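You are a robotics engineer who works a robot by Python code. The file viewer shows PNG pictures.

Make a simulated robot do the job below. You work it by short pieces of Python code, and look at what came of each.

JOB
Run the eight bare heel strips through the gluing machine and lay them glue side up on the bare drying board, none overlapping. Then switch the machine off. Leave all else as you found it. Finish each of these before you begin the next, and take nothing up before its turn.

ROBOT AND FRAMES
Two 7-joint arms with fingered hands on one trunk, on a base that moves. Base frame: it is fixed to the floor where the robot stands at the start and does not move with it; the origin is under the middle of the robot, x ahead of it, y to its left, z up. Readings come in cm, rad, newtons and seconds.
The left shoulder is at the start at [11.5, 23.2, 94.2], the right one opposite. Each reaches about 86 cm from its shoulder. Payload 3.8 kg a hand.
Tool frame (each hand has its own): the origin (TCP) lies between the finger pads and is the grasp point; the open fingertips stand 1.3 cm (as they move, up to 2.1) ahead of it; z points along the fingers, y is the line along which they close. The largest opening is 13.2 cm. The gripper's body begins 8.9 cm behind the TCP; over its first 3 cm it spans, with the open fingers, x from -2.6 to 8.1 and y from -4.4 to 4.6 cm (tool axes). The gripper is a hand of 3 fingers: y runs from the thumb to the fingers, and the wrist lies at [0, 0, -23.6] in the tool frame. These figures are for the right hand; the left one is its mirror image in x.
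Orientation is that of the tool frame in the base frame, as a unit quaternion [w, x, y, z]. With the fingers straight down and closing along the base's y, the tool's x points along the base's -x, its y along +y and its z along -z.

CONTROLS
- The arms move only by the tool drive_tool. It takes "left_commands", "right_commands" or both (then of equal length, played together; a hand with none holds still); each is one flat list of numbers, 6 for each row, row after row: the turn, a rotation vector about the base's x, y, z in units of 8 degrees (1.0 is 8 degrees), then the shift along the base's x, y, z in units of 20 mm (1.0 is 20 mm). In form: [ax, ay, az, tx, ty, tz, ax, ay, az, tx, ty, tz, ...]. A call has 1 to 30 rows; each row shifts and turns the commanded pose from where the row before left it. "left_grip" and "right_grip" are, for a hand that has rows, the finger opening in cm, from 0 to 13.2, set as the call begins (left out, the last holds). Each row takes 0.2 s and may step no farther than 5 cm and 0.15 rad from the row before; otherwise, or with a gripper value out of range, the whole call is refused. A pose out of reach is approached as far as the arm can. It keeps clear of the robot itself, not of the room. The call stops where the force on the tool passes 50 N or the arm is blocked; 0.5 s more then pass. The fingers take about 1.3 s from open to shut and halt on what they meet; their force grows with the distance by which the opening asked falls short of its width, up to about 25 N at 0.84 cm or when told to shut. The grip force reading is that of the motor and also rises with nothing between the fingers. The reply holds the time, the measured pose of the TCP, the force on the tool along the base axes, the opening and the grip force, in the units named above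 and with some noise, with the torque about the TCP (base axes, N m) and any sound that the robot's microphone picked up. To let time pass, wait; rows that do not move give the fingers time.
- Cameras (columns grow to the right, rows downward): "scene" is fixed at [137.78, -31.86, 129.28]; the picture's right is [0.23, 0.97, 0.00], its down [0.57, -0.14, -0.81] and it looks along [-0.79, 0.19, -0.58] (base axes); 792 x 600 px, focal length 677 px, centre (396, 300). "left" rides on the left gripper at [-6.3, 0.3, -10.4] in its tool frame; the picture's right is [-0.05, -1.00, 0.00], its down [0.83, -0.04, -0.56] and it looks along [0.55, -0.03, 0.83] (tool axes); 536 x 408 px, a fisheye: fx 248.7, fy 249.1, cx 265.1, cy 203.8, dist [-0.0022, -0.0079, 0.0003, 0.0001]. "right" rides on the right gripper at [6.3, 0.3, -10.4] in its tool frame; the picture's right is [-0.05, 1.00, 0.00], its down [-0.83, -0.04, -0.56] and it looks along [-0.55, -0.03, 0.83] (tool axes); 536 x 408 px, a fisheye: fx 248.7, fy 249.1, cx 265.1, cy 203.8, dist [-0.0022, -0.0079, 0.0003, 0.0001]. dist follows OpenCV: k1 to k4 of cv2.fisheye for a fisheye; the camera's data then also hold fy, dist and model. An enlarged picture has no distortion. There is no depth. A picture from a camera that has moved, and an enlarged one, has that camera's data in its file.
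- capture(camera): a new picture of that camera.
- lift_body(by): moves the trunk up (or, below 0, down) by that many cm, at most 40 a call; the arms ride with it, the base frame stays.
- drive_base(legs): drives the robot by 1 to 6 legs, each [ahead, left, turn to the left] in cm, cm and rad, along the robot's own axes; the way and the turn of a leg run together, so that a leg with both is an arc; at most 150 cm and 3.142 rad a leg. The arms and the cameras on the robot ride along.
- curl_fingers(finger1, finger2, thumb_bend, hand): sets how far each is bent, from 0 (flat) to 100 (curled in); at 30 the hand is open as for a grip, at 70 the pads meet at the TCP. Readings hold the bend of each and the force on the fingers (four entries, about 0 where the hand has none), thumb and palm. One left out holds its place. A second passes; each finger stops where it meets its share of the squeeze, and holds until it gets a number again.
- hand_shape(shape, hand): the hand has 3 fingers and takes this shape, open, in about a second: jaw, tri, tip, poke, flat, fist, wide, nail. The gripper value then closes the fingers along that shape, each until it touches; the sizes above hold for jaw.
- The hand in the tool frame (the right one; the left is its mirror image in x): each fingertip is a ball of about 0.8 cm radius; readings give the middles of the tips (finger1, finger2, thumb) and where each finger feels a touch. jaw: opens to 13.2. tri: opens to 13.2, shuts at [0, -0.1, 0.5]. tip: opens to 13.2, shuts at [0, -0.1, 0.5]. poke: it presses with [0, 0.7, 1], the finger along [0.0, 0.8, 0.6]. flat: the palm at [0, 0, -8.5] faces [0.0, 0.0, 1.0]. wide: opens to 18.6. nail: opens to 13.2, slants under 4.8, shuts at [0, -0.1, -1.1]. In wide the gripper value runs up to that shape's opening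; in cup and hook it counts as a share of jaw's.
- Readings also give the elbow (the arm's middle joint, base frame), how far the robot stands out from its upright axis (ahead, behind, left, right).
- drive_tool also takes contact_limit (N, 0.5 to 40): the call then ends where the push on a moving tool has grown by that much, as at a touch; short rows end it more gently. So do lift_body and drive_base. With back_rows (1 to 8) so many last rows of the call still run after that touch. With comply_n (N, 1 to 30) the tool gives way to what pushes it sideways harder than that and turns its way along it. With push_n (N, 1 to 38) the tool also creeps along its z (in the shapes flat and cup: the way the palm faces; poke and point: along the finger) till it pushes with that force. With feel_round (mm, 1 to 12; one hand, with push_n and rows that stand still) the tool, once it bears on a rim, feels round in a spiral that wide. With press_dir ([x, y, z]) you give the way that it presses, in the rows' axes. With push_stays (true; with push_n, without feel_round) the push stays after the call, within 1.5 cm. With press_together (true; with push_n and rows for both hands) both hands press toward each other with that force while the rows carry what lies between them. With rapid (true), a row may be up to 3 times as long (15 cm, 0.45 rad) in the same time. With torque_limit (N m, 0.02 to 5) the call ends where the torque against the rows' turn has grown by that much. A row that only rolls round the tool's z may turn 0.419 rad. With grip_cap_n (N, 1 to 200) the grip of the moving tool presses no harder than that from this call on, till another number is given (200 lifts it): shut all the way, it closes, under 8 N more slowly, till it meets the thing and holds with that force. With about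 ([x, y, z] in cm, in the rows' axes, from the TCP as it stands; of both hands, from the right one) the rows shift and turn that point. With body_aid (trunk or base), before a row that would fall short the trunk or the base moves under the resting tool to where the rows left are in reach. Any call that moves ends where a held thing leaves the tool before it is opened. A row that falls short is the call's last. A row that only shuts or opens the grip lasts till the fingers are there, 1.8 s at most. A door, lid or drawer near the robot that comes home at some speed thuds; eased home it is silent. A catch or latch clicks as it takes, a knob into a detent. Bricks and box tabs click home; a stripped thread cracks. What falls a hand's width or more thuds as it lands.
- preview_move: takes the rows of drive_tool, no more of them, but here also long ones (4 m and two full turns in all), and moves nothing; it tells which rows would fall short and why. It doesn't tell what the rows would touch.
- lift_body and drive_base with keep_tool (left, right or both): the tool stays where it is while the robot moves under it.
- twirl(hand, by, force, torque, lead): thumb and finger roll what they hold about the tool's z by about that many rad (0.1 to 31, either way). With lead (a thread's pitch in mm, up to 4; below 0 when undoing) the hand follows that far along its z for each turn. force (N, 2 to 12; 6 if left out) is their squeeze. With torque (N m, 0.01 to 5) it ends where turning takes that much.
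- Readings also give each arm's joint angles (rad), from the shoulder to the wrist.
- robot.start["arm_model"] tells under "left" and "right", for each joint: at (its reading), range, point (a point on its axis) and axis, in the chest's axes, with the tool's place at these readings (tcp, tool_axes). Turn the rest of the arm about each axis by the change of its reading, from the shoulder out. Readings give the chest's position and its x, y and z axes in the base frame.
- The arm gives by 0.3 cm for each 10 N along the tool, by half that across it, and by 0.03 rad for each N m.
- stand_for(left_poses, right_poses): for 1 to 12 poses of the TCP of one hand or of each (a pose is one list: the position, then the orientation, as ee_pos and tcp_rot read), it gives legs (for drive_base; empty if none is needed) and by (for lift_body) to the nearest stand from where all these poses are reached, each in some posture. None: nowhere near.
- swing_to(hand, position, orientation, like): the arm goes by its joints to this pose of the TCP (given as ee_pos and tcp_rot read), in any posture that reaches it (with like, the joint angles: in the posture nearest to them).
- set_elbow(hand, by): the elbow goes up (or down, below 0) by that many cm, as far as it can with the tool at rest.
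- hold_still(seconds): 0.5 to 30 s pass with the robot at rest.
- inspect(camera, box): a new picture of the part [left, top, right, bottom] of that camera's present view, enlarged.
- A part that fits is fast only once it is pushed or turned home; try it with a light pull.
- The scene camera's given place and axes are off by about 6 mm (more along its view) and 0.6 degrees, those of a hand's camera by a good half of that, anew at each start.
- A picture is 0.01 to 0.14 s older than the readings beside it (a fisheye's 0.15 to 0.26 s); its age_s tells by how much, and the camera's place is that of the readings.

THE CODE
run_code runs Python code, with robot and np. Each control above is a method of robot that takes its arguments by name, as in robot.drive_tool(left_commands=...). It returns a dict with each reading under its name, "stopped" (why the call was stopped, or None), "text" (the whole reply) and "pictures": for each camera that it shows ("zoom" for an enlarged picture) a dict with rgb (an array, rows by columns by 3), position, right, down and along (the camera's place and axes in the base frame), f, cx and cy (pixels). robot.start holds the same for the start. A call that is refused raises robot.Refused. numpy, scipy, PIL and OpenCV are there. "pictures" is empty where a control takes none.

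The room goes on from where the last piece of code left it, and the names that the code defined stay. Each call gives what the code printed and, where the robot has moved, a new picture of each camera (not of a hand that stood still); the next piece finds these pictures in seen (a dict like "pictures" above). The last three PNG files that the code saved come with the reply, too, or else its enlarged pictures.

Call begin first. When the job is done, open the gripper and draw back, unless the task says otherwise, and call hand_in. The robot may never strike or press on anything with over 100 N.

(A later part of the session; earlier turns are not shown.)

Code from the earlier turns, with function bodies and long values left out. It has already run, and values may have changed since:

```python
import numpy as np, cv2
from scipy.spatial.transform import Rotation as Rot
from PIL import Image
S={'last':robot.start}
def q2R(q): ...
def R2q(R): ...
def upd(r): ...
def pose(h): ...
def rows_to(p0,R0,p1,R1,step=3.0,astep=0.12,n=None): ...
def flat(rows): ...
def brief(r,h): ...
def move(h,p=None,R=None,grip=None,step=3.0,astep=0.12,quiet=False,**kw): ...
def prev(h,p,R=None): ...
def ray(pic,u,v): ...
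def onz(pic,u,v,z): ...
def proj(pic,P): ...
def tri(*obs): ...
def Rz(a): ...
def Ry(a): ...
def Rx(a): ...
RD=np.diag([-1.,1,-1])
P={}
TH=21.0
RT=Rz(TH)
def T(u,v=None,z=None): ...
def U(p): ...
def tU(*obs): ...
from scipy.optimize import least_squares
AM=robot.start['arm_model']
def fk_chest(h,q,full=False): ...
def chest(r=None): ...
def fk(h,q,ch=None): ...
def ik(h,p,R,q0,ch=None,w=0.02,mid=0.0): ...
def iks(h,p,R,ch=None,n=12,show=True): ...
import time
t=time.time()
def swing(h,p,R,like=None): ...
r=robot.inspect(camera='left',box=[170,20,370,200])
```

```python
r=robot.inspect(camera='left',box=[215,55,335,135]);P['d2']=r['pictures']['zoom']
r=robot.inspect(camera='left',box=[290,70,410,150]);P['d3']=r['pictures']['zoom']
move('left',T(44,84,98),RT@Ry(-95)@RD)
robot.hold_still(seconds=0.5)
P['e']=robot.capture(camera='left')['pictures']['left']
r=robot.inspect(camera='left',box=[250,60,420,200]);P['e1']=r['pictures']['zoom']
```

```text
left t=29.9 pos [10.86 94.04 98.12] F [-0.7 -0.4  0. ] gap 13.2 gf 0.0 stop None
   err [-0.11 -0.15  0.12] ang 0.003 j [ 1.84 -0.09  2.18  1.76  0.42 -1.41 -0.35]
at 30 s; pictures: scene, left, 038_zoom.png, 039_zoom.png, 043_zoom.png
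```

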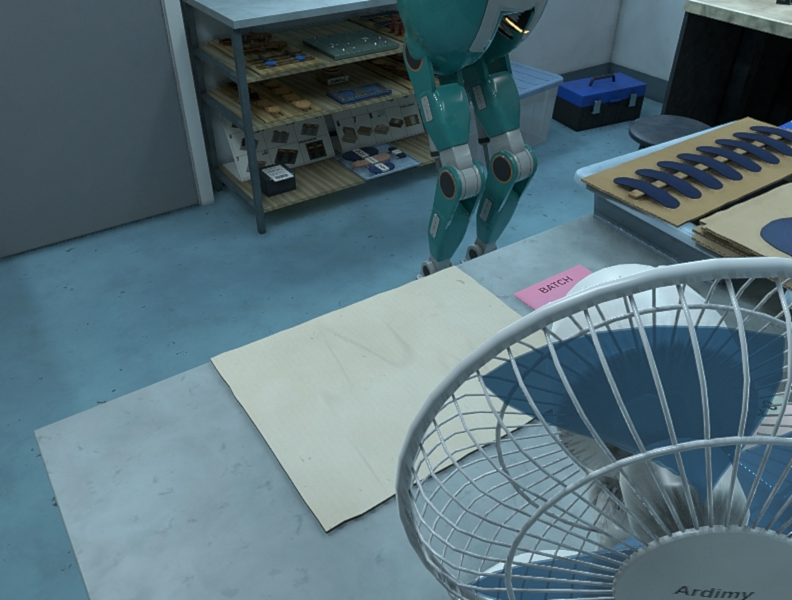

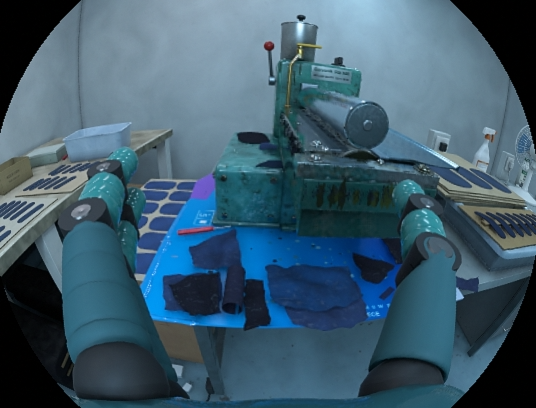

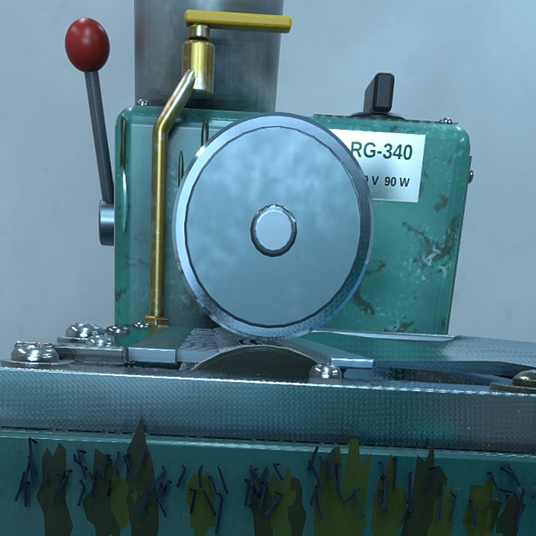

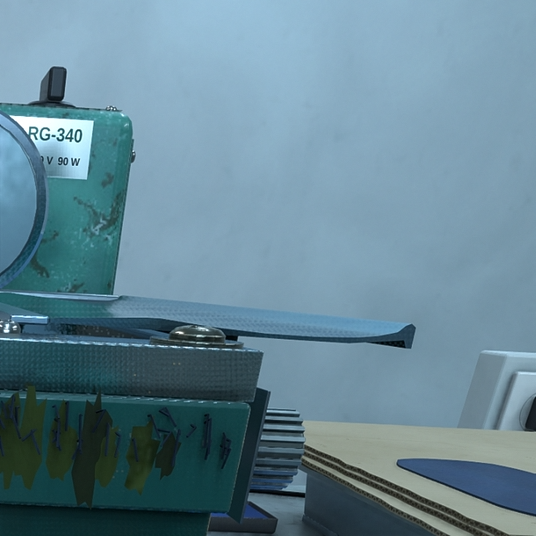

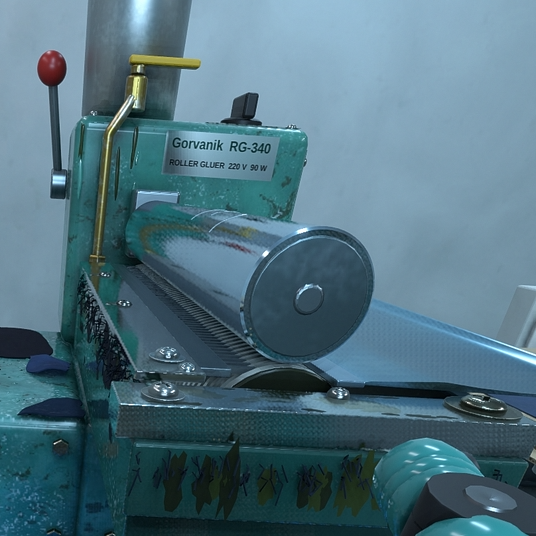

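```python
print('hub',tU((P['d2'],273,230),(P['e1'],309,298),(P['c3'],224,229)))
print('tray fr corner',tU((P['d3'],412,327),(P['c3'],524,331)))
print('bar screw L',tU((P['d2'],35,348),(P['e1'],162,387),(P['c3'],85,287)))
print('bar screw R',tU((P['d3'],197,330),(P['e1'],482,400),(P['c3'],363,332)))
print('plate screw',tU((P['d2'],84,328),(P['e1'],166,350),(P['c3'],119,214)))
print('plate corner',tU((P['e1'],133,371),(P['c3'],78,248)))
print('infeed lip corner L',tU((P['d2'],333,360),(P['c3'],254,284)))
print('infeed lip corner R',tU((P['d2'],373,360),(P['c3'],278,286)))
def onu(pic,a,b,u):
    o,d=ray(pic,a,b); o=U(o); d=U(d); return o+d*(u-o[0])/d[0]
def onv(pic,a,b,v):
    o,d=ray(pic,a,b); o=U(o); d=U(d); return o+d*(v-o[1])/d[1]
def onZ(pic,a,b,z): return U(onz(pic,a,b,z))
u0=tU((P['d2'],273,230),(P['e1'],309,298),(P['c3'],224,229))[0][0]
for n,uv in dict(top=(273,113),bot=(268,340),l=(173,230),r=(375,230),lowtop=(268,345),comb=(175,349),combL=(128,348)).items(): print(n,onu(P['d2'],*uv,u0+0.3))
for uv in [(50,318),(120,319),(200,328),(300,336),(380,338),(412,327),(412,347)]: print(uv,onu(P['d3'],*uv,u0+0.3))
print(U(P['d']['position']))
```

```text
hub (array([ 56.28,  73.91, 100.02]), [0.02, 0.14, 0.15])
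tray fr corner (array([55.58, 60.57, 97.38]), [0.15, 0.15])
bar screw L (array([53.76, 79.44, 97.07]), [0.05, 0.08, 0.04])
bar screw R (array([54.2 , 67.29, 97.05]), [0.07, 0.1, 0.16])
plate screw (array([57.28, 78.72, 97.52]), [0.0, 0.06, 0.06])
plate corner (array([55.52, 80.22, 97.04]), [0.0, 0.0])
infeed lip corner L (array([55.44, 72.28, 97.12]), [0.05, 0.05])
infeed lip corner R (array([55.55, 71.25, 97.16]), [0.04, 0.04])
top [ 56.58  74.06 102.5 ]
bot [56.58 73.84 97.48]
l [56.58 76.39 99.9 ]
r [ 56.58  71.32 100.15]
lowtop [56.58 73.83 97.36]
comb [56.58 76.26 97.15]
combL [56.58 77.49 97.11]
(50, 318) [56.58 70.95 97.09]
(120, 319) [56.58 68.82 97.17]
(200, 328) [56.58 66.33 97.03]
(300, 336) [56.58 63.2  96.94]
(380, 338) [56.58 60.71 97.  ]
(412, 327) [56.58 59.81 97.36]
(412, 347) [56.58 59.64 96.79]
[29.73 75.49 98.11]
at 30 s; pictures: none, as the robot has not moved
```

```python
move('left',T(34,80,104),RT@Ry(-85)@RD)
def grip(h,g,n=1,**kw):
    return upd(robot.drive_tool(**{h+'_commands':[0.]*6*n,h+'_grip':g},**kw))
for sh in ['tri','tip','nail']:
    r=upd(robot.hand_shape(shape=sh,hand='right')); print(sh,r['right_fingertips'],r['right_finger_gap'])
    for g in [6,4.4,3,1.5,0.2]:
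        r=grip('right',g); print('  ',g,r['right_fingertips'],r['right_finger_gap'],r['right_bend'],r['right_grip_force'])
        if g in(4.4,0.2):
            robot.hold_still(seconds=0.5); P[sh+str(g)]=robot.capture(camera='right')['pictures']['right']
im=np.vstack([np.hstack([P[sh+str(g)]['rgb'] for sh in ['tri','tip','nail']]) for g in (4.4,0.2)])
Image.fromarray(im).save('shapes.png')
```

```text
left t=31.8 pos [  3.15  86.94 103.98] F [0.5 0.4 0.8] gap 13.2 gf 0.0 stop None
   err [ 0.08  0.07 -0.02] ang 0.007 j [ 2.03 -0.28  2.12  2.29  0.14 -1.6  -0.14]
tri [[1.17, 7.42, 0.42], [-1.15, 7.43, 0.51], [-0.08, -7.5, 0.39]] 13.23
   6 [[1.21, 3.69, 0.53], [-1.26, 3.73, 0.46], [-0.06, -3.87, 0.43]] 5.9 [53.0, 53.0, 52.0] 0.1
   4.4 [[1.19, 2.99, 0.58], [-1.16, 3.05, 0.62], [0.03, -3.19, 0.39]] 4.29 [57.0, 57.0, 57.0] 0.0
   3 [[1.15, 2.21, 0.53], [-1.24, 2.16, 0.52], [0.05, -2.32, 0.36]] 2.96 [62.0, 62.0, 61.0] 0.0
   1.5 [[1.17, 1.48, 0.48], [-1.16, 1.32, 0.53], [0.02, -1.74, 0.41]] 1.39 [66.0, 66.0, 66.0] 0.1
   0.2 [[1.21, 0.43, 0.43], [-1.18, 0.37, 0.36], [0.0, -0.31, 0.18]] 0.0 [72.0, 72.0, 71.0] 25.0
tip [[1.14, 6.91, 0.72], [-1.21, 6.88, 0.68], [0.0, -6.94, 0.62]] 12.24
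   6 [[1.15, 3.72, 0.54], [-1.15, 3.66, 0.47], [0.0, -3.99, 0.37]] 5.99 [52.0, 52.0, 51.0] 0.0
   4.4 [[1.21, 2.9, 0.49], [-1.21, 2.89, 0.46], [-0.01, -2.89, 0.46]] 4.34 [57.0, 57.0, 57.0] 0.1
   3 [[1.15, 2.2, 0.51], [-1.22, 2.18, 0.51], [0.03, -2.47, 0.39]] 3.01 [61.0, 61.0, 61.0] 0.0
   1.5 [[1.17, 1.52, 0.44], [-1.21, 1.45, 0.46], [-0.03, -1.59, 0.39]] 1.52 [66.0, 66.0, 65.0] 0.0
   0.2 [[1.15, 0.24, 0.38], [-1.16, 0.33, 0.36], [-0.01, -0.28, 0.13]] 0.0 [72.0, 72.0, 71.0] 25.0
nail [[1.24, 6.88, 0.7], [-1.15, 6.87, 0.65], [-0.01, -6.93, 0.52]] 12.2
   6 [[1.16, 3.53, -0.36], [-1.23, 3.56, -0.36], [-0.04, -3.62, -0.08]] 6.13 [55.0, 55.0, 43.0] 0.1
   4.4 [[1.18, 2.79, -1.14], [-1.2, 2.9, -1.03], [0.05, -2.99, -1.3]] 4.11 [62.0, 62.0, 44.0] 0.0
   3 [[1.16, 2.16, -1.16], [-1.26, 2.24, -1.08], [-0.06, -2.29, -1.17]] 2.95 [67.0, 67.0, 50.0] 0.1
   1.5 [[1.21, 1.46, -1.14], [-1.18, 1.51, -1.12], [0.07, -1.62, -1.29]] 1.63 [71.0, 71.0, 55.0] 0.1
   0.2 [[1.17, 0.22, -1.26], [-1.24, 0.22, -1.3], [0.0, -0.38, -1.36]] 0.0 [78.0, 78.0, 89.0] 25.6
at 59 s; pictures: scene, right, left, shapes.png
```

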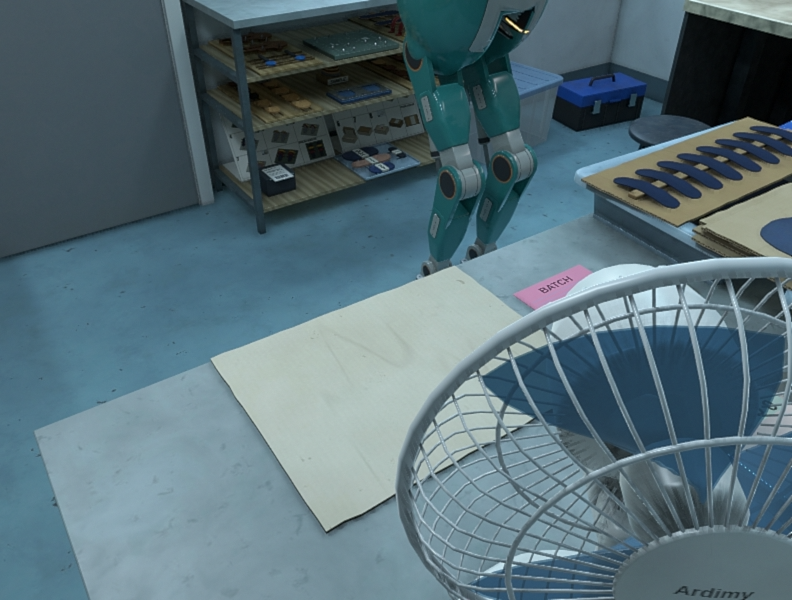

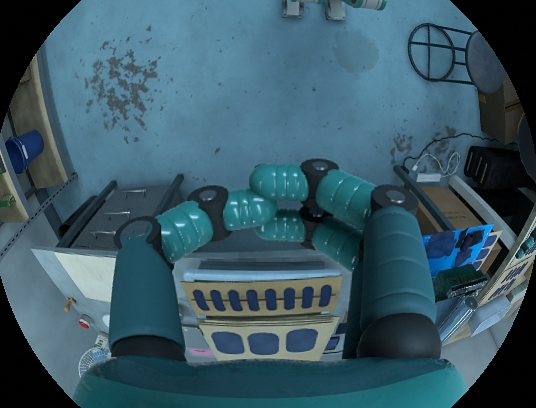

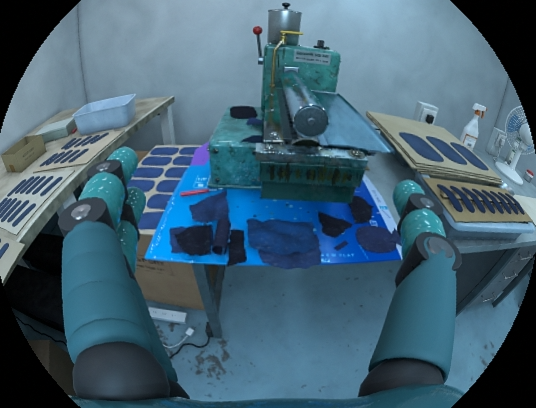

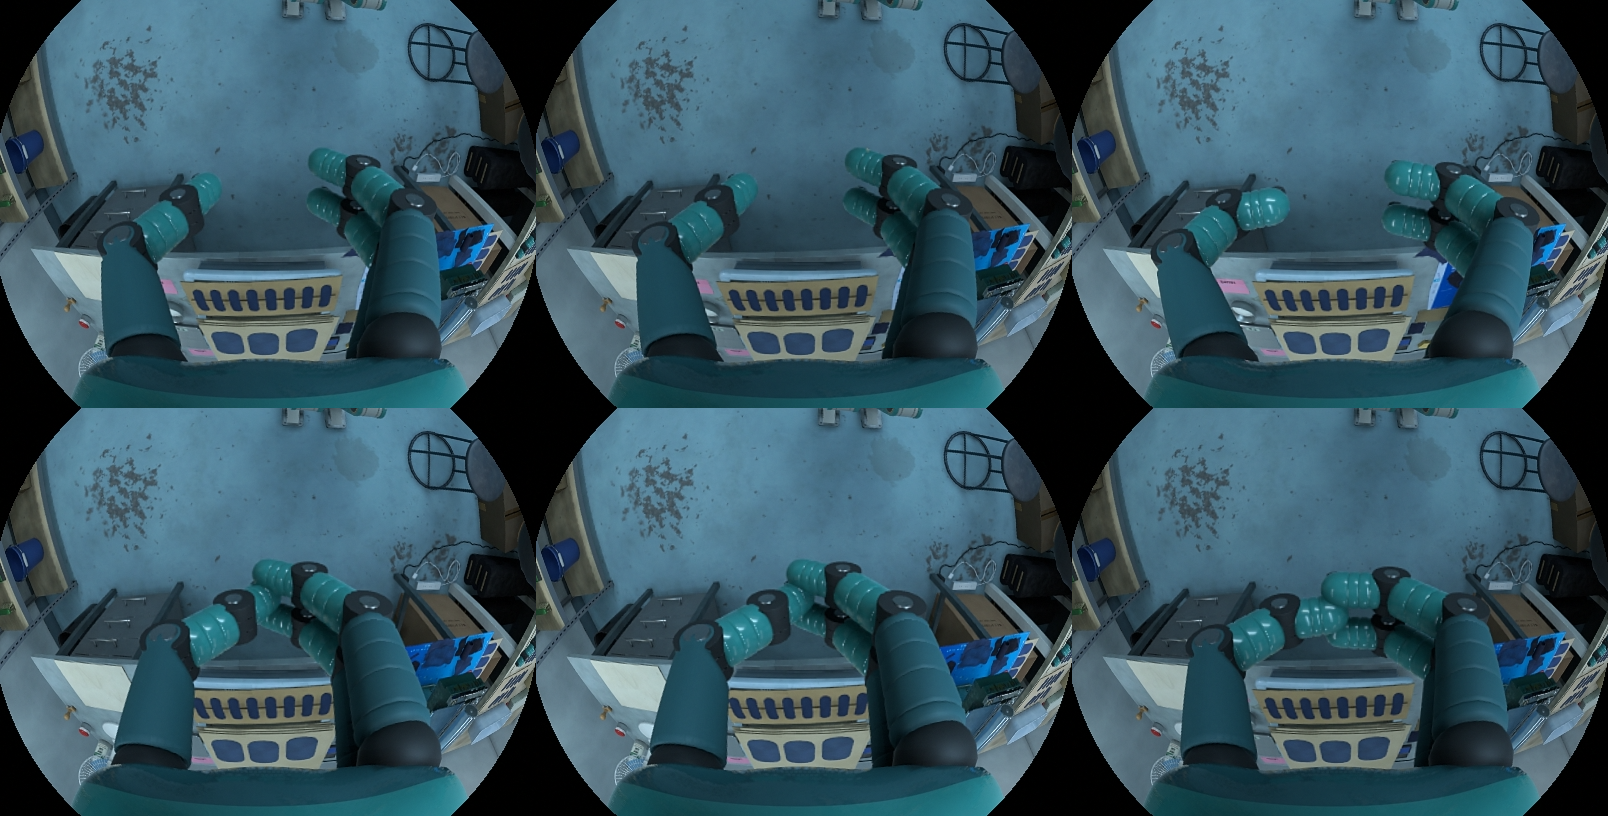

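```python
upd(robot.hand_shape(shape='jaw',hand='right'))
def chest_at(u,v,z=113,hd=0):
    # interpolation from two readings
    f=(z-93.03)/(112.91-93.03); off=7.19+(2.67-7.19)*f; pit=36.7+(19.84-36.7)*f
    Rb=Rz(TH+hd); return T(u,v,z)+Rb@np.array([off,0,0]), Rb@Ry(pit)
print(chest_at(-24.6,45.45), chest())
def toolR(z,y):
    z=np.array(z,float); z/=np.linalg.norm(z); y=np.array(y,float); y=y-z*(y@z); y/=np.linalg.norm(y)
    return RT@np.c_[np.cross(y,z),y,z]
ch=chest_at(14,52,116)
print('pick camnear'); iks('right',T(64,18,86),RT@RD,ch,n=8)
print('pick camfar'); iks('right',T(64,18,86),RT@Rz(180)@RD,ch,n=8)
print('feed'); iks('right',T(61,66,98),RT@Rz(90)@RD,ch,n=8)
print('feed cam to roller side'); o=iks('right',T(61,66,98),RT@Rz(-90)@RD,ch,n=8)
```

```text
(array([-36.78,  34.56, 113.  ]), array([[ 0.88, -0.36,  0.32],
       [ 0.34,  0.93,  0.12],
       [-0.34,  0.  ,  0.94]])) (array([-36.84,  34.39, 112.83]), array([[ 0.88, -0.35,  0.32],
       [ 0.33,  0.94,  0.12],
       [-0.34,  0.  ,  0.94]]))
pick camnear
   [ 1.56  1.37 -1.47  1.7  -1.51  1.24  2.24] e0.00 m0.76 elbow [ 40.07   2.7  119.  ]
   [ 1.49  1.36 -1.36  1.7   1.6  -1.29 -0.9 ] e0.00 m0.72 elbow [ 39.81   2.42 117.81]
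   [ 2.02 -0.14  2.12  1.7   1.61  1.34  0.43] e0.00 m0.26 elbow [ 49.37  43.11 116.69]
   [ 1.97 -0.17  2.05  1.7  -1.49 -1.39 -2.71] e0.00 m0.23 elbow [ 49.16  43.38 115.15]
pick camfar
   [ 1.55  1.37 -1.46  1.7   1.63 -1.25  2.24] e0.00 m0.76 elbow [ 40.04   2.67 118.88]
   [ 1.55  1.37 -1.45  1.7  -1.51  1.25 -0.9 ] e0.00 m0.76 elbow [ 40.02   2.65 118.81]
   [ 1.33  1.33 -1.13  1.7   1.53 -1.39  2.24] e0.00 m0.62 elbow [ 39.29   2.04 115.08]
   [ 2.01 -0.15  2.11  1.7   1.61  1.35 -2.72] e0.00 m0.25 elbow [ 49.34  43.17 116.39]
   [ 1.99 -0.16  2.08  1.7  -1.51 -1.37  0.43] e0.00 m0.24 elbow [ 49.24  43.29 115.73]
   [-1.09  2.56  0.96  1.52 -1.13  0.97 -1.07] e0.01 m0.01 elbow [ 40.6    8.24 125.53]
feed
   [ 2.18  0.25 -1.57  1.15 -1.2   1.41  1.3 ] e0.00 m0.60 elbow [ 50.34  38.31 125.41]
   [ 2.1   0.25 -1.44  1.15  1.81 -1.49 -1.82] e0.00 m0.51 elbow [ 50.96  37.86 123.18]
feed cam to roller side
   [ 2.16  0.25 -1.55  1.15 -1.22  1.42 -1.84] e0.00 m0.59 elbow [ 50.46  38.22 125.04]
   [ 2.1   0.25 -1.45  1.15  1.82 -1.49  1.32] e0.00 m0.52 elbow [ 50.92  37.89 123.39]
at 62 s; pictures: scene, right
```

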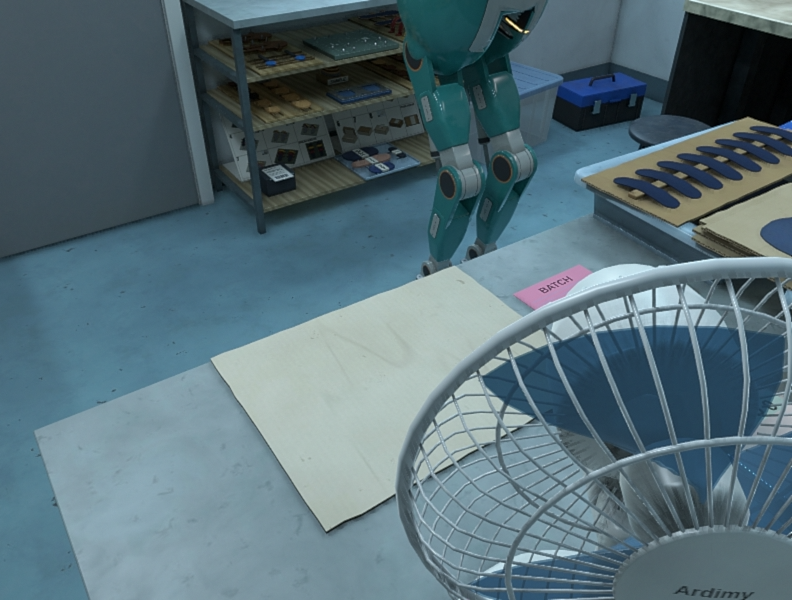

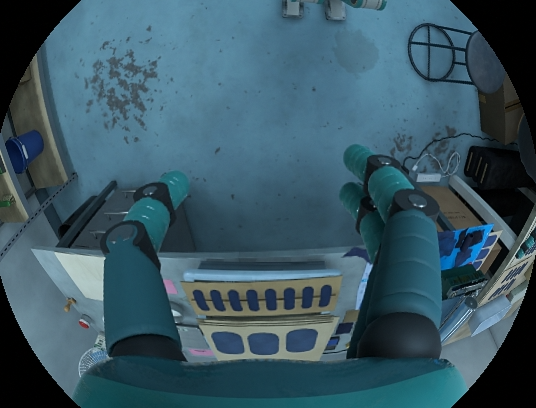

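```python
for st in [(10,48,116),(14,52,116)]:
    ch=chest_at(*st); print(st)
    for yaw in [0,-25,-50,-90]:
        z=[np.cos(np.radians(yaw)),np.sin(np.radians(yaw)),0]
        print(' catch yaw',yaw); o=iks('left',T(59.5,83,97),toolR(z,[0,0,-1]),ch,n=8)
ch=chest_at(14,-50,110)
print('lay'); o=iks('left',T(70,-40,78),toolR([np.cos(.9),0,-np.sin(.9)],[0,0,1]),ch,n=10)
```

```text
(10, 48, 116)
 catch yaw 0
   [ 0.02  1.18 -0.24  2.31 -0.76 -0.78 -1.41] e0.00 m0.21 elbow [ 13.21 101.82 102.15]
   [ 0.05  1.26 -0.32  2.31  2.35  0.84  1.82] e0.01 m0.20 elbow [ 14.48 102.64 104.12]
   [ 0.39  1.54 -0.8   2.33 -0.85 -1.1  -1.04] e0.01 m0.18 elbow [ 20.52 103.9  111.9 ]
   [ 1.63 -0.38  2.28  2.33  0.68 -1.79  1.42] e0.01 m0.02 elbow [ 40.01  54.06 103.26]
 catch yaw -25
   [-0.08  0.89  0.21  2.07 -1.08  0.22 -1.14] e0.00 m0.45 elbow [ 8.57 97.73 96.11]
   [ 0.12  0.37  0.53  2.08  1.51 -0.8   2.26] e0.00 m0.44 elbow [11.49 85.17 85.77]
   [ 0.25  1.71 -0.71  2.09 -1.54 -0.75 -0.25] e0.01 m0.43 elbow [ 19.15 104.24 117.23]
   [ 0.05  1.62 -0.43  2.07  1.55  0.64  2.89] e0.01 m0.11 elbow [ 17.1  104.51 114.91]
 catch yaw -50
   [ 0.14  0.88  0.28  1.69 -0.77  0.92 -1.41] e0.00 m0.82 elbow [14.68 97.53 95.08]
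   [ 0.27  0.59  0.53  1.7   1.98 -1.2   1.95] e0.00 m0.81 elbow [17.27 91.05 89.1 ]
   [ 0.26  1.57 -0.52  1.7   0.53  0.82 -2.39] e0.04 m0.61 elbow [ 19.31 104.2  113.14]
   [ 0.94  1.71 -1.41  1.73 -2.29 -0.98  0.5 ] e0.00 m0.57 elbow [ 23.69 103.28 118.55]
 catch yaw -90
   [ 0.94  1.2  -0.82  0.86 -0.14  1.76 -1.9 ] e0.01 m0.25 elbow [ 32.47  98.21 106.65]
   [ 1.41  1.27 -1.92  0.86 -2.66 -1.82  0.9 ] e0.01 m0.19 elbow [ 36.55  96.87 113.51]
   [ 0.79  0.93 -0.01  0.85  2.39 -1.9   1.54] e0.01 m0.11 elbow [32.07 95.04 99.86]
(14, 52, 116)
 catch yaw 0
   [-0.05  1.04 -0.27  2.45 -0.79 -0.83 -1.6 ] e0.01 m0.06 elbow [ 14.3  103.66  98.5 ]
   [-0.01 -0.12  0.34  2.45  0.63 -0.65  2.61] e0.01 m0.06 elbow [10.74 73.36 83.97]
   [-0.01  1.13 -0.34  2.45  2.32  0.91  1.64] e0.01 m0.06 elbow [ 16.01 105.05 100.66]
   [ 0.37  1.47 -0.86  2.47 -0.88 -1.23 -1.19] e0.01 m0.04 elbow [ 24.22 107.59 109.42]
 catch yaw -25
   [-0.22  1.19 -0.    2.24  1.56  0.24  2.58] e0.01 m0.27 elbow [ 12.39 106.28 104.54]
   [-0.2   0.95  0.13  2.24 -1.1   0.03 -1.15] e0.00 m0.27 elbow [  9.83 102.66  98.45]
   [-0.02  1.64 -0.46  2.25 -1.44 -0.72 -0.5 ] e0.00 m0.26 elbow [ 20.49 108.56 115.5 ]
   [ 0.    0.27  0.48  2.25  1.43 -0.78  2.3 ] e0.00 m0.26 elbow [11.37 86.32 85.32]
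 catch yaw -50
   [-0.05  1.02  0.18  1.91 -0.54  0.69 -1.59] e0.01 m0.61 elbow [ 14.62 104.01  99.01]
   [ 0.02  0.8   0.32  1.91 -0.88  0.85 -1.33] e0.00 m0.60 elbow [ 14.62 100.    93.59]
   [ 0.13  0.55  0.5   1.92  1.97 -1.1   2.  ] e0.00 m0.59 elbow [16.56 94.08 88.35]
   [ 0.72  1.76 -1.22  1.94 -2.21 -0.9   0.33] e0.00 m0.57 elbow [ 25.56 107.67 119.35]
   [ 0.3   1.71 -0.73  1.93  0.83  0.82 -2.73] e0.03 m0.28 elbow [ 23.53 108.18 117.32]
 catch yaw -90
   [ 0.88  1.39 -1.    1.26  0.05  1.52 -2.04] e0.00 m0.49 elbow [ 32.81 105.16 110.41]
   [ 0.66  1.26 -0.54  1.25 -0.21  1.54 -1.84] e0.00 m0.47 elbow [ 30.93 104.7  105.61]
   [ 0.55  0.89  0.11  1.24  2.4  -1.73  1.66] e0.00 m0.28 elbow [30.4  99.77 96.32]
   [ 1.44  1.43 -1.91  1.26 -2.73 -1.59  0.81] e0.00 m0.13 elbow [ 37.26 103.35 116.72]
lay
   [ 1.41  0.86 -1.24  1.99  0.53 -1.42  1.51] e0.01 m0.52 elbow [ 48.45 -11.09  99.91]
   [ 1.78  0.89 -1.69  1.99 -2.5   1.22 -1.33] e0.00 m0.36 elbow [ 51.42 -13.18 109.15]
   [ 0.84  0.32 -0.44  1.97  0.05 -1.68  0.7 ] e0.01 m0.33 elbow [ 37.54 -20.82  82.  ]
at 62 s; pictures: none, as the robot has not moved
```

```python
p,e=tU((P['c'],200,52),(P['d0'],215,38)); print('side bench corner',p,e)
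print(onZ(P['d0'],48,258,p[2]),onZ(P['c'],20,365,p[2]))
def yawR(yaw,pitch=0,y=(0,0,-1)):
    a=np.radians(yaw);b=np.radians(pitch)
    return toolR([np.cos(a)*np.cos(b),np.sin(a)*np.cos(b),-np.sin(b)],y)
q,e,m=ik('left',T(20,88,108),yawR(-40),[0.14,0.88,0.28,1.69,-0.77,0.92,-1.41],mid=0.2); print(q,e,m,U(fk('left',q)[2][3]))
swing('left',T(20,88,108),yawR(-40),like=q)
print(U(S['last']['left_elbow']))
```

```text
side bench corner [166.52 134.51  76.36] [0.14, 0.14]
[ 15.36 142.15  76.36] [  0.69 141.47  76.36]
[-0.06  0.97  0.8   1.92 -0.83  0.9  -0.99] 0.00021707644029064042 0.5905605099755196 [-25.05  97.41  96.4 ]
Traceback (most recent call last):
  File "code20", line 7, in <module>
    swing('left',T(20,88,108),yawR(-40),like=q)
    ~~~~~^^^^^^^^^^^^^^^^^^^^^^^^^^^^^^^^^^^^^^
  File "code14", line 3, in swing
    r=upd(robot.swing_to(hand=h,position=[float(x) for x in p],orientation=R2q(R),**kw)); brief(r,h); print('  U',U(r[h+'_ee_pos']),np.array(r[h+'_joint angles'])); return r
          ~~~~~~~~~~~~~~^^^^^^^^^^^^^^^^^^^^^^^^^^^^^^^^^^^^^^^^^^^^^^^^^^^^^^^^^^^^^^^
Refused: it found no way there; nothing moved
at 62 s; pictures: scene
```

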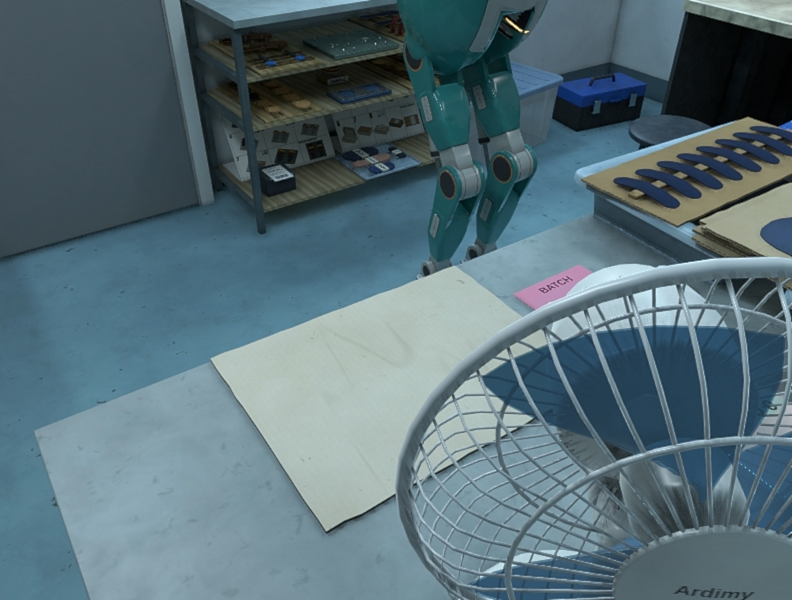

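```python
print(U(S['last']['left_elbow']))
r=upd(robot.set_elbow(hand='left',by=-30)); print(U(r['left_elbow']),r['left_joint angles'],r['stopped']); print(r['text'][-300:])
```

```text
[  9.13  49.95 110.87]
[-5.62 71.53 82.38] [0.689, 0.099, 0.562, 2.272, 0.368, -1.164, 1.299] None
5, -0.312]
right_elbow: [2.44, -1.76, 122.29]
trunk travel left (down, up): [-42.4, 5.7]
robot x, y, heading: [-39.26, 33.62, 0.356]
stands out: [59.9, 28.0, 43.4, 55.1]
chest position: [-36.82, 34.37, 112.83]
chest axes: [[0.8795, 0.329, -0.3438], [-0.3503, 0.9366, 0.0002], [0.3221, 0.1202, 0.939]]
at 65 s; pictures: scene
```

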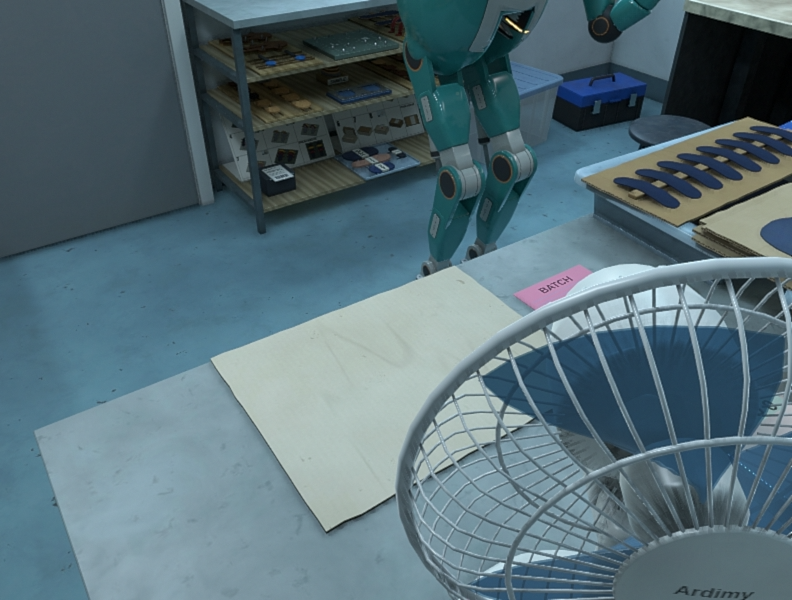

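```python
q,e,m=ik('left',T(22,90,108),yawR(-15),[0.02,1.18,-0.24,2.31,-0.76,-0.78,-1.41],mid=0.2); print(q,e,m,U(fk('left',q)[2][3]))
swing('left',T(22,90,108),yawR(-15),like=q)
print(U(S['last']['left_elbow']))
```

```text
[-0.67  1.29  0.83  2.19 -1.85 -0.1   0.16] 0.0033582179727765283 0.3272541803380955 [-30.22 100.43 111.41]
left t=68.2 pos [-11.74  91.98 107.8 ] F [0.6 0.  0.8] gap 13.2 gf 0.1 stop None
  U [ 22.    90.08 107.8 ] [-0.67  1.29  0.82  2.19 -1.81 -0.1   0.12]
[-30.4  100.24 111.29]
at 68 s; pictures: scene, left
```

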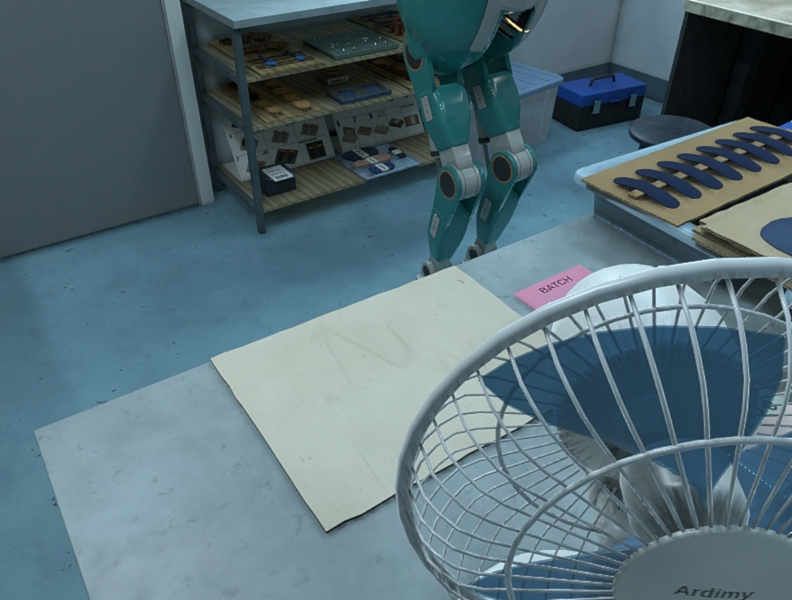

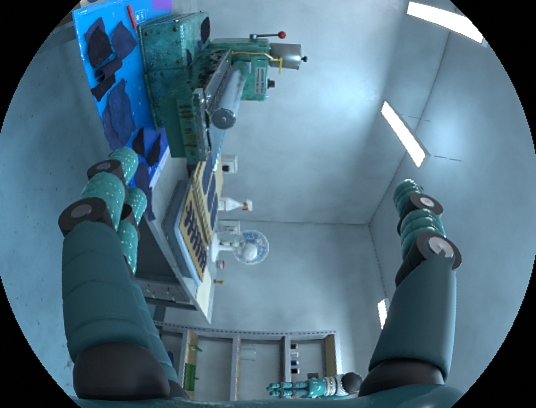

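```python
def base():
    x,y,h=S['last']['robot x, y, heading']; u=U([x,y,0]); return u[0],u[1],np.degrees(h)-TH
def goto(u,v,hd=0,**kw):
    bu,bv,bh=base(); d=Rz(-bh)@np.array([u-bu,v-bv,0]); 
    r=upd(robot.drive_base(legs=[[float(d[0]),float(d[1]),float(np.radians(hd-bh))]],**kw))
    print('base',np.array(base()),r['stopped'],'L',U(r['left_ee_pos']),'R',U(r['right_ee_pos'])); return r
def cap(h,box=None,wait=0.5):
    if wait: upd(robot.hold_still(seconds=wait))
    if box is None: return robot.capture(camera=h)['pictures'][h]
    return robot.inspect(camera=h,box=[int(b) for b in box])['pictures']['zoom']
goto(12,50)
move('right',T(60,28,100),RT@RD)
P['f']=cap('right'); P['f1']=cap('right',[170,130,370,290],0)
```

```text
base [12.3  50.67  0.77] None L [ 58.23  95.63 107.9 ] R [ 49.55  26.74 113.1 ]
right t=72.6 pos [ 45.91  47.5  100.01] F [0.1 0.1 0.1] gap 13.14 gf 0.1 stop None
   err [-0.07 -0.14  0.01] ang 0.005 j [ 1.75  1.28 -1.08  1.87  1.76 -1.71 -0.55]
at 73 s; pictures: scene, right, left, 089_zoom.png
```

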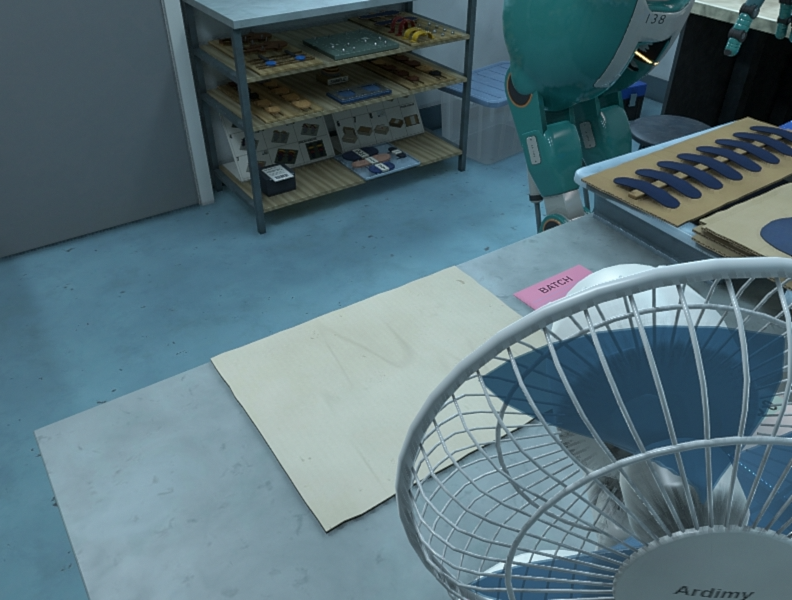

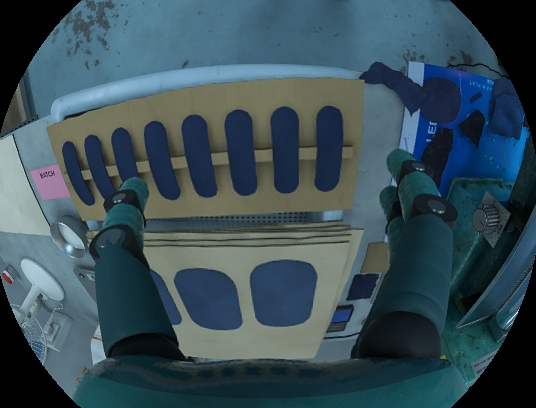

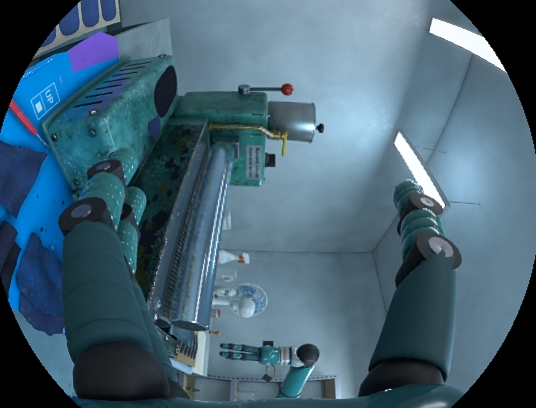

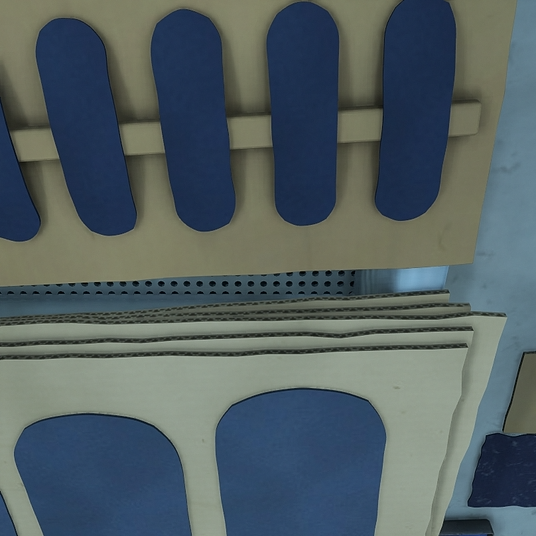

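```python
def projN(pic,Pn):
    d=Pn-np.array(pic['position']); x=d@pic['right']; y=d@pic['down']; z=d@pic['along']
    if pic.get('model')=='fisheye':
        rr=np.maximum(np.hypot(x,y),1e-9); t=np.arctan2(rr,z); k=pic['dist']; td=t*(1+k[0]*t**2+k[1]*t**4+k[2]*t**6+k[3]*t**8)
        return pic['cx']+pic['f']*td*x/rr,pic['cy']+pic['fy']*td*y/rr
    z=np.maximum(z,1e-3)
    return pic['cx']+pic['f']*x/z,pic['cy']+pic.get('fy',pic['f'])*y/z
def ortho(pic,u0,u1,v0,v1,z,s=20,gridstep=2):
    # image: up=+u, left=+v
    us=u1-(np.arange(int((u1-u0)*s))+.5)/s; vs=v1-(np.arange(int((v1-v0)*s))+.5)/s
    UU,VV=np.meshgrid(us,vs,indexing='ij'); Pn=np.stack([UU,VV,np.full_like(UU,z)],-1)@RT.T
    a,b=projN(pic,Pn); im=cv2.remap(np.ascontiguousarray(pic['rgb']),a.astype('f4'),b.astype('f4'),cv2.INTER_CUBIC)
    if gridstep:
        for u in np.arange(np.ceil(u0/gridstep)*gridstep,u1,gridstep):
            y=int((u1-u)*s); cv2.line(im,(0,y),(8,y),(255,255,0),1); cv2.putText(im,'%g'%u,(10,y+4),0,0.4,(255,255,0),1)
        for v in np.arange(np.ceil(v0/gridstep)*gridstep,v1,gridstep):
            x=int((v1-v)*s); cv2.line(im,(x,0),(x,8),(255,255,0),1); cv2.putText(im,'%g'%v,(x-8,20),0,0.4,(255,255,0),1)
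    return im
def boxat(h,pt,half,pic=None):
    pic=pic or robot.capture(camera=h)['pictures'][h]; a,b=proj(pic,pt); H,W=pic['rgb'].shape[:2]
    return [max(0,a-half),max(0,b-half),min(W,a+half),min(H,b+half)]
def look(h,pt,half,wait=0.5):
    if wait: upd(robot.hold_still(seconds=wait))
    return cap(h,boxat(h,pt,half),0)
def save(im,name): Image.fromarray(im).save(name+'.png')
P['f2']=look('right',T(65,33,85.5),60,0)
move('right',T(64,41,94),RT@Rz(-45)@Ry(-15)@RD)
P['g']=cap('right'); P['g1']=look('right',T(65,33,85.5),75,0)
```

```text
right t=74.9 pos [45.15 61.34 93.85] F [ 1.1 -0.6  0.7] gap 13.14 gf 0.0 stop None
   err [ 0.09  0.13 -0.15] ang 0.003 j [ 1.86  0.81 -1.27  1.74  1.43 -1.71  0.54]
at 75 s; pictures: scene, right, 092_zoom.png, 097_zoom.png
```

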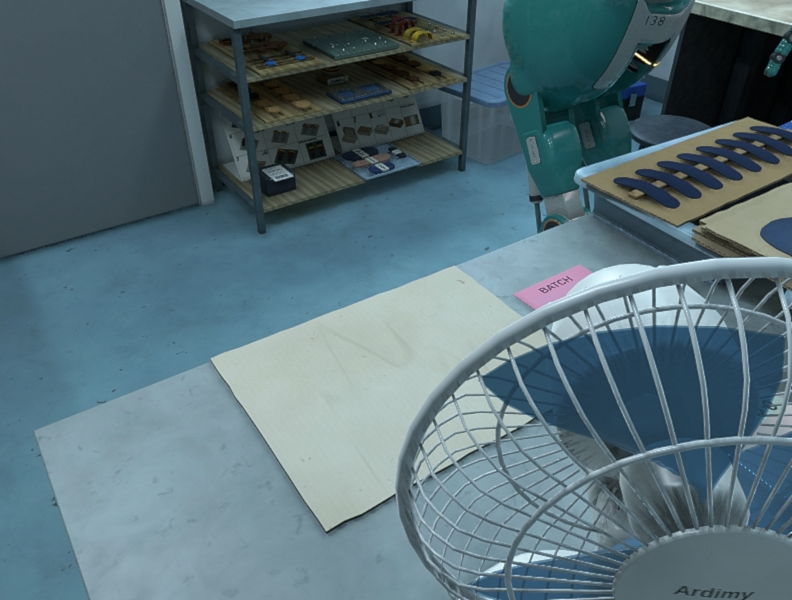

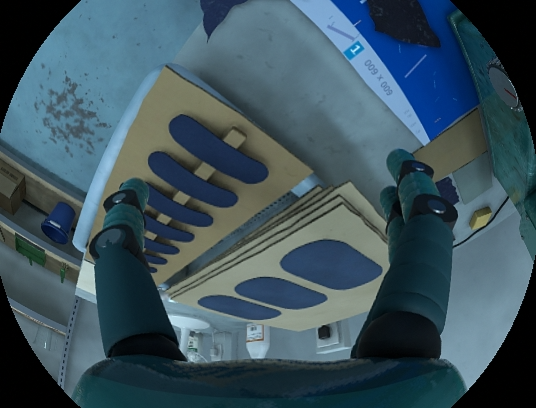

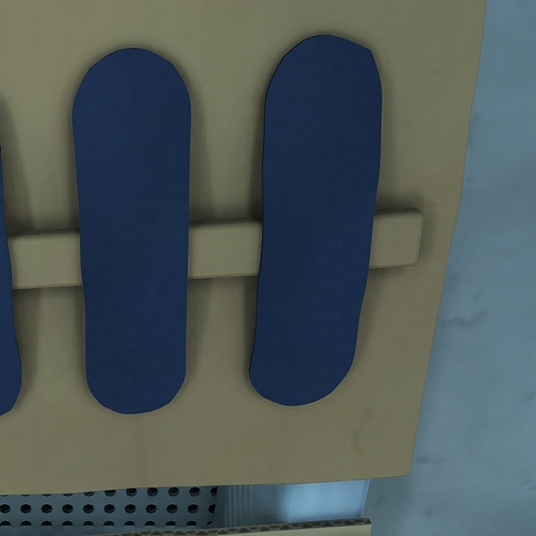

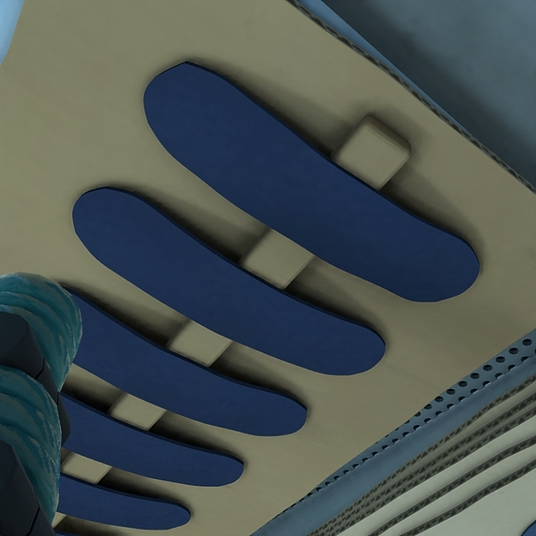

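```python
print('strip corner',tU((P['f2'],371,50),(P['g1'],186,63)))
print('lath end near top',tU((P['f2'],419,211),(P['g1'],368,122)))
print('lath end far top',tU((P['f2'],416,262),(P['g1'],408,154)))
print('card far-left corner',tU((P['f2'],409,474),(P['g'],314,172)))
print('card near-left corner',tU((P['f'],364,80),(P['g'],166,66)))
print('strip1 right edge/lath near',tU((P['f2'],262,222),(P['g1'],272,228)))
save(ortho(P['f'],55,75,-5,40,85.8,s=24),'o1')
save(ortho(P['f2'],57,73,26,40,85.8,s=40,gridstep=1),'o2')
```

```text
strip corner (array([59.3 , 36.15, 83.91]), [0.01, 0.01])
lath end near top (array([63.6 , 37.97, 84.08]), [0.04, 0.04])
lath end far top (array([64.96, 38.03, 84.31]), [0.01, 0.01])
card far-left corner (array([72.78, 39.17, 83.75]), [0.02, 0.02])
card near-left corner (array([55.86, 38.97, 83.52]), [0.03, 0.03])
strip1 right edge/lath near (array([63.49, 33.56, 84.53]), [0.01, 0.01])
at 75 s; pictures: o1.png, o2.png
```

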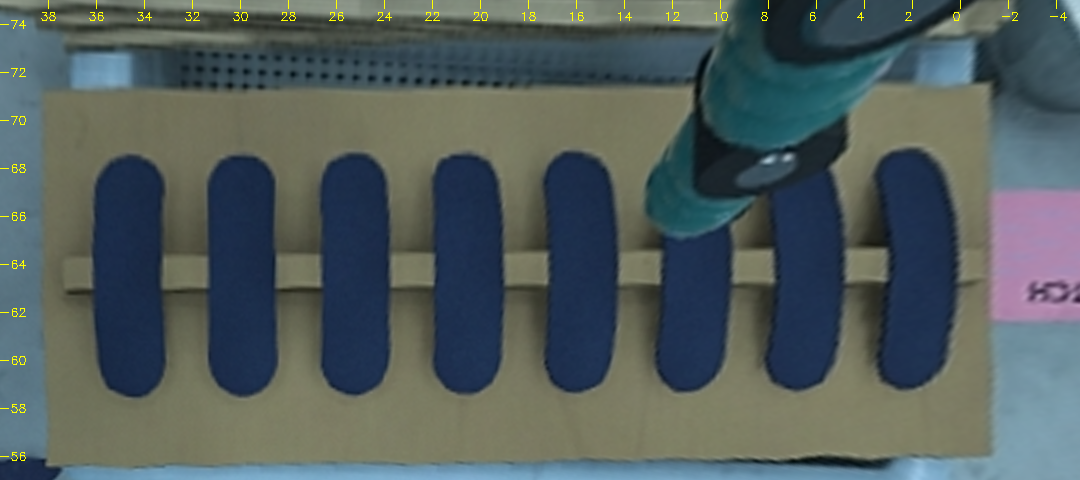

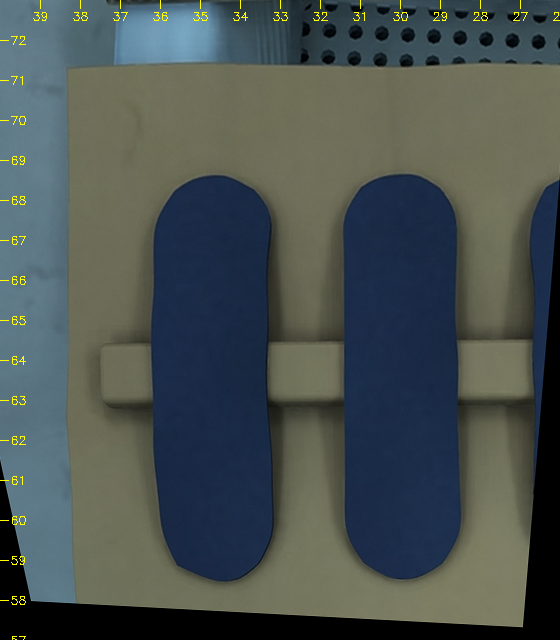

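```python
move('right',T(58,35,112),RT@Ry(-10)@RD)
q0=S['last']['right_joint angles']
for st in [(20,58,118),(24,58,118),(27,58,118)]:
    ch=chest_at(*st)
    for tilt in [25,35,45]:
        out=[]
        for yaw in [20,0,-30,-50]:
            q,e,m=ik('right',T(100.5,65.5,111),RT@Rz(yaw)@Ry(-tilt)@RD,[2.1,0.5,-1.3,1.0,1.7,-1.3,-0.5],ch,mid=0.2); out.append('%d: e%.1f m%.2f'%(yaw,e,m))
        print(st,tilt,out)
print(robot.stand_for(right_poses=[list(map(float,T(100.5,65.5,111)))+R2q(RT@Rz(y)@Ry(-30)@RD) for y in (0,-45)])['text'])
```

```text
right t=77.2 pos [ 41.59  53.5  112.24] F [0.2 0.  0.7] gap 13.14 gf 0.1 stop None
   err [-0.01  0.04  0.24] ang 0.003 j [ 2.07  1.17 -1.04  1.89  1.85 -1.82 -0.32]
(20, 58, 118) 25 ['20: e7.7 m0.16', '0: e8.3 m0.16', '-30: e10.9 m0.16', '-50: e13.4 m0.16']
(20, 58, 118) 35 ['20: e4.7 m0.16', '0: e5.6 m0.16', '-30: e9.3 m0.16', '-50: e12.7 m0.16']
(20, 58, 118) 45 ['20: e1.9 m0.16', '0: e3.2 m0.16', '-30: e8.0 m0.16', '-50: e12.2 m0.16']
(24, 58, 118) 25 ['20: e4.8 m0.16', '0: e5.5 m0.16', '-30: e8.2 m0.16', '-50: e10.7 m0.16']
(24, 58, 118) 35 ['20: e1.7 m0.16', '0: e2.8 m0.16', '-30: e6.6 m0.16', '-50: e10.1 m0.16']
(24, 58, 118) 45 ['20: e0.0 m0.58', '0: e0.3 m0.17', '-30: e5.3 m0.16', '-50: e9.6 m0.16']
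(27, 58, 118) 25 ['20: e2.6 m0.16', '0: e3.4 m0.16', '-30: e6.2 m0.16', '-50: e8.7 m0.16']
(27, 58, 118) 35 ['20: e0.0 m0.43', '0: e0.7 m0.16', '-30: e4.7 m0.16', '-50: e8.2 m0.16']
(27, 58, 118) 45 ['20: e0.0 m0.79', '0: e0.0 m0.64', '-30: e3.3 m0.16', '-50: e7.7 m0.16']
legs: [[22.5, 30.0, 0.0], [0.0, 0.0, 0.262]]
by: 0.0
at 77 s; pictures: scene, right
```

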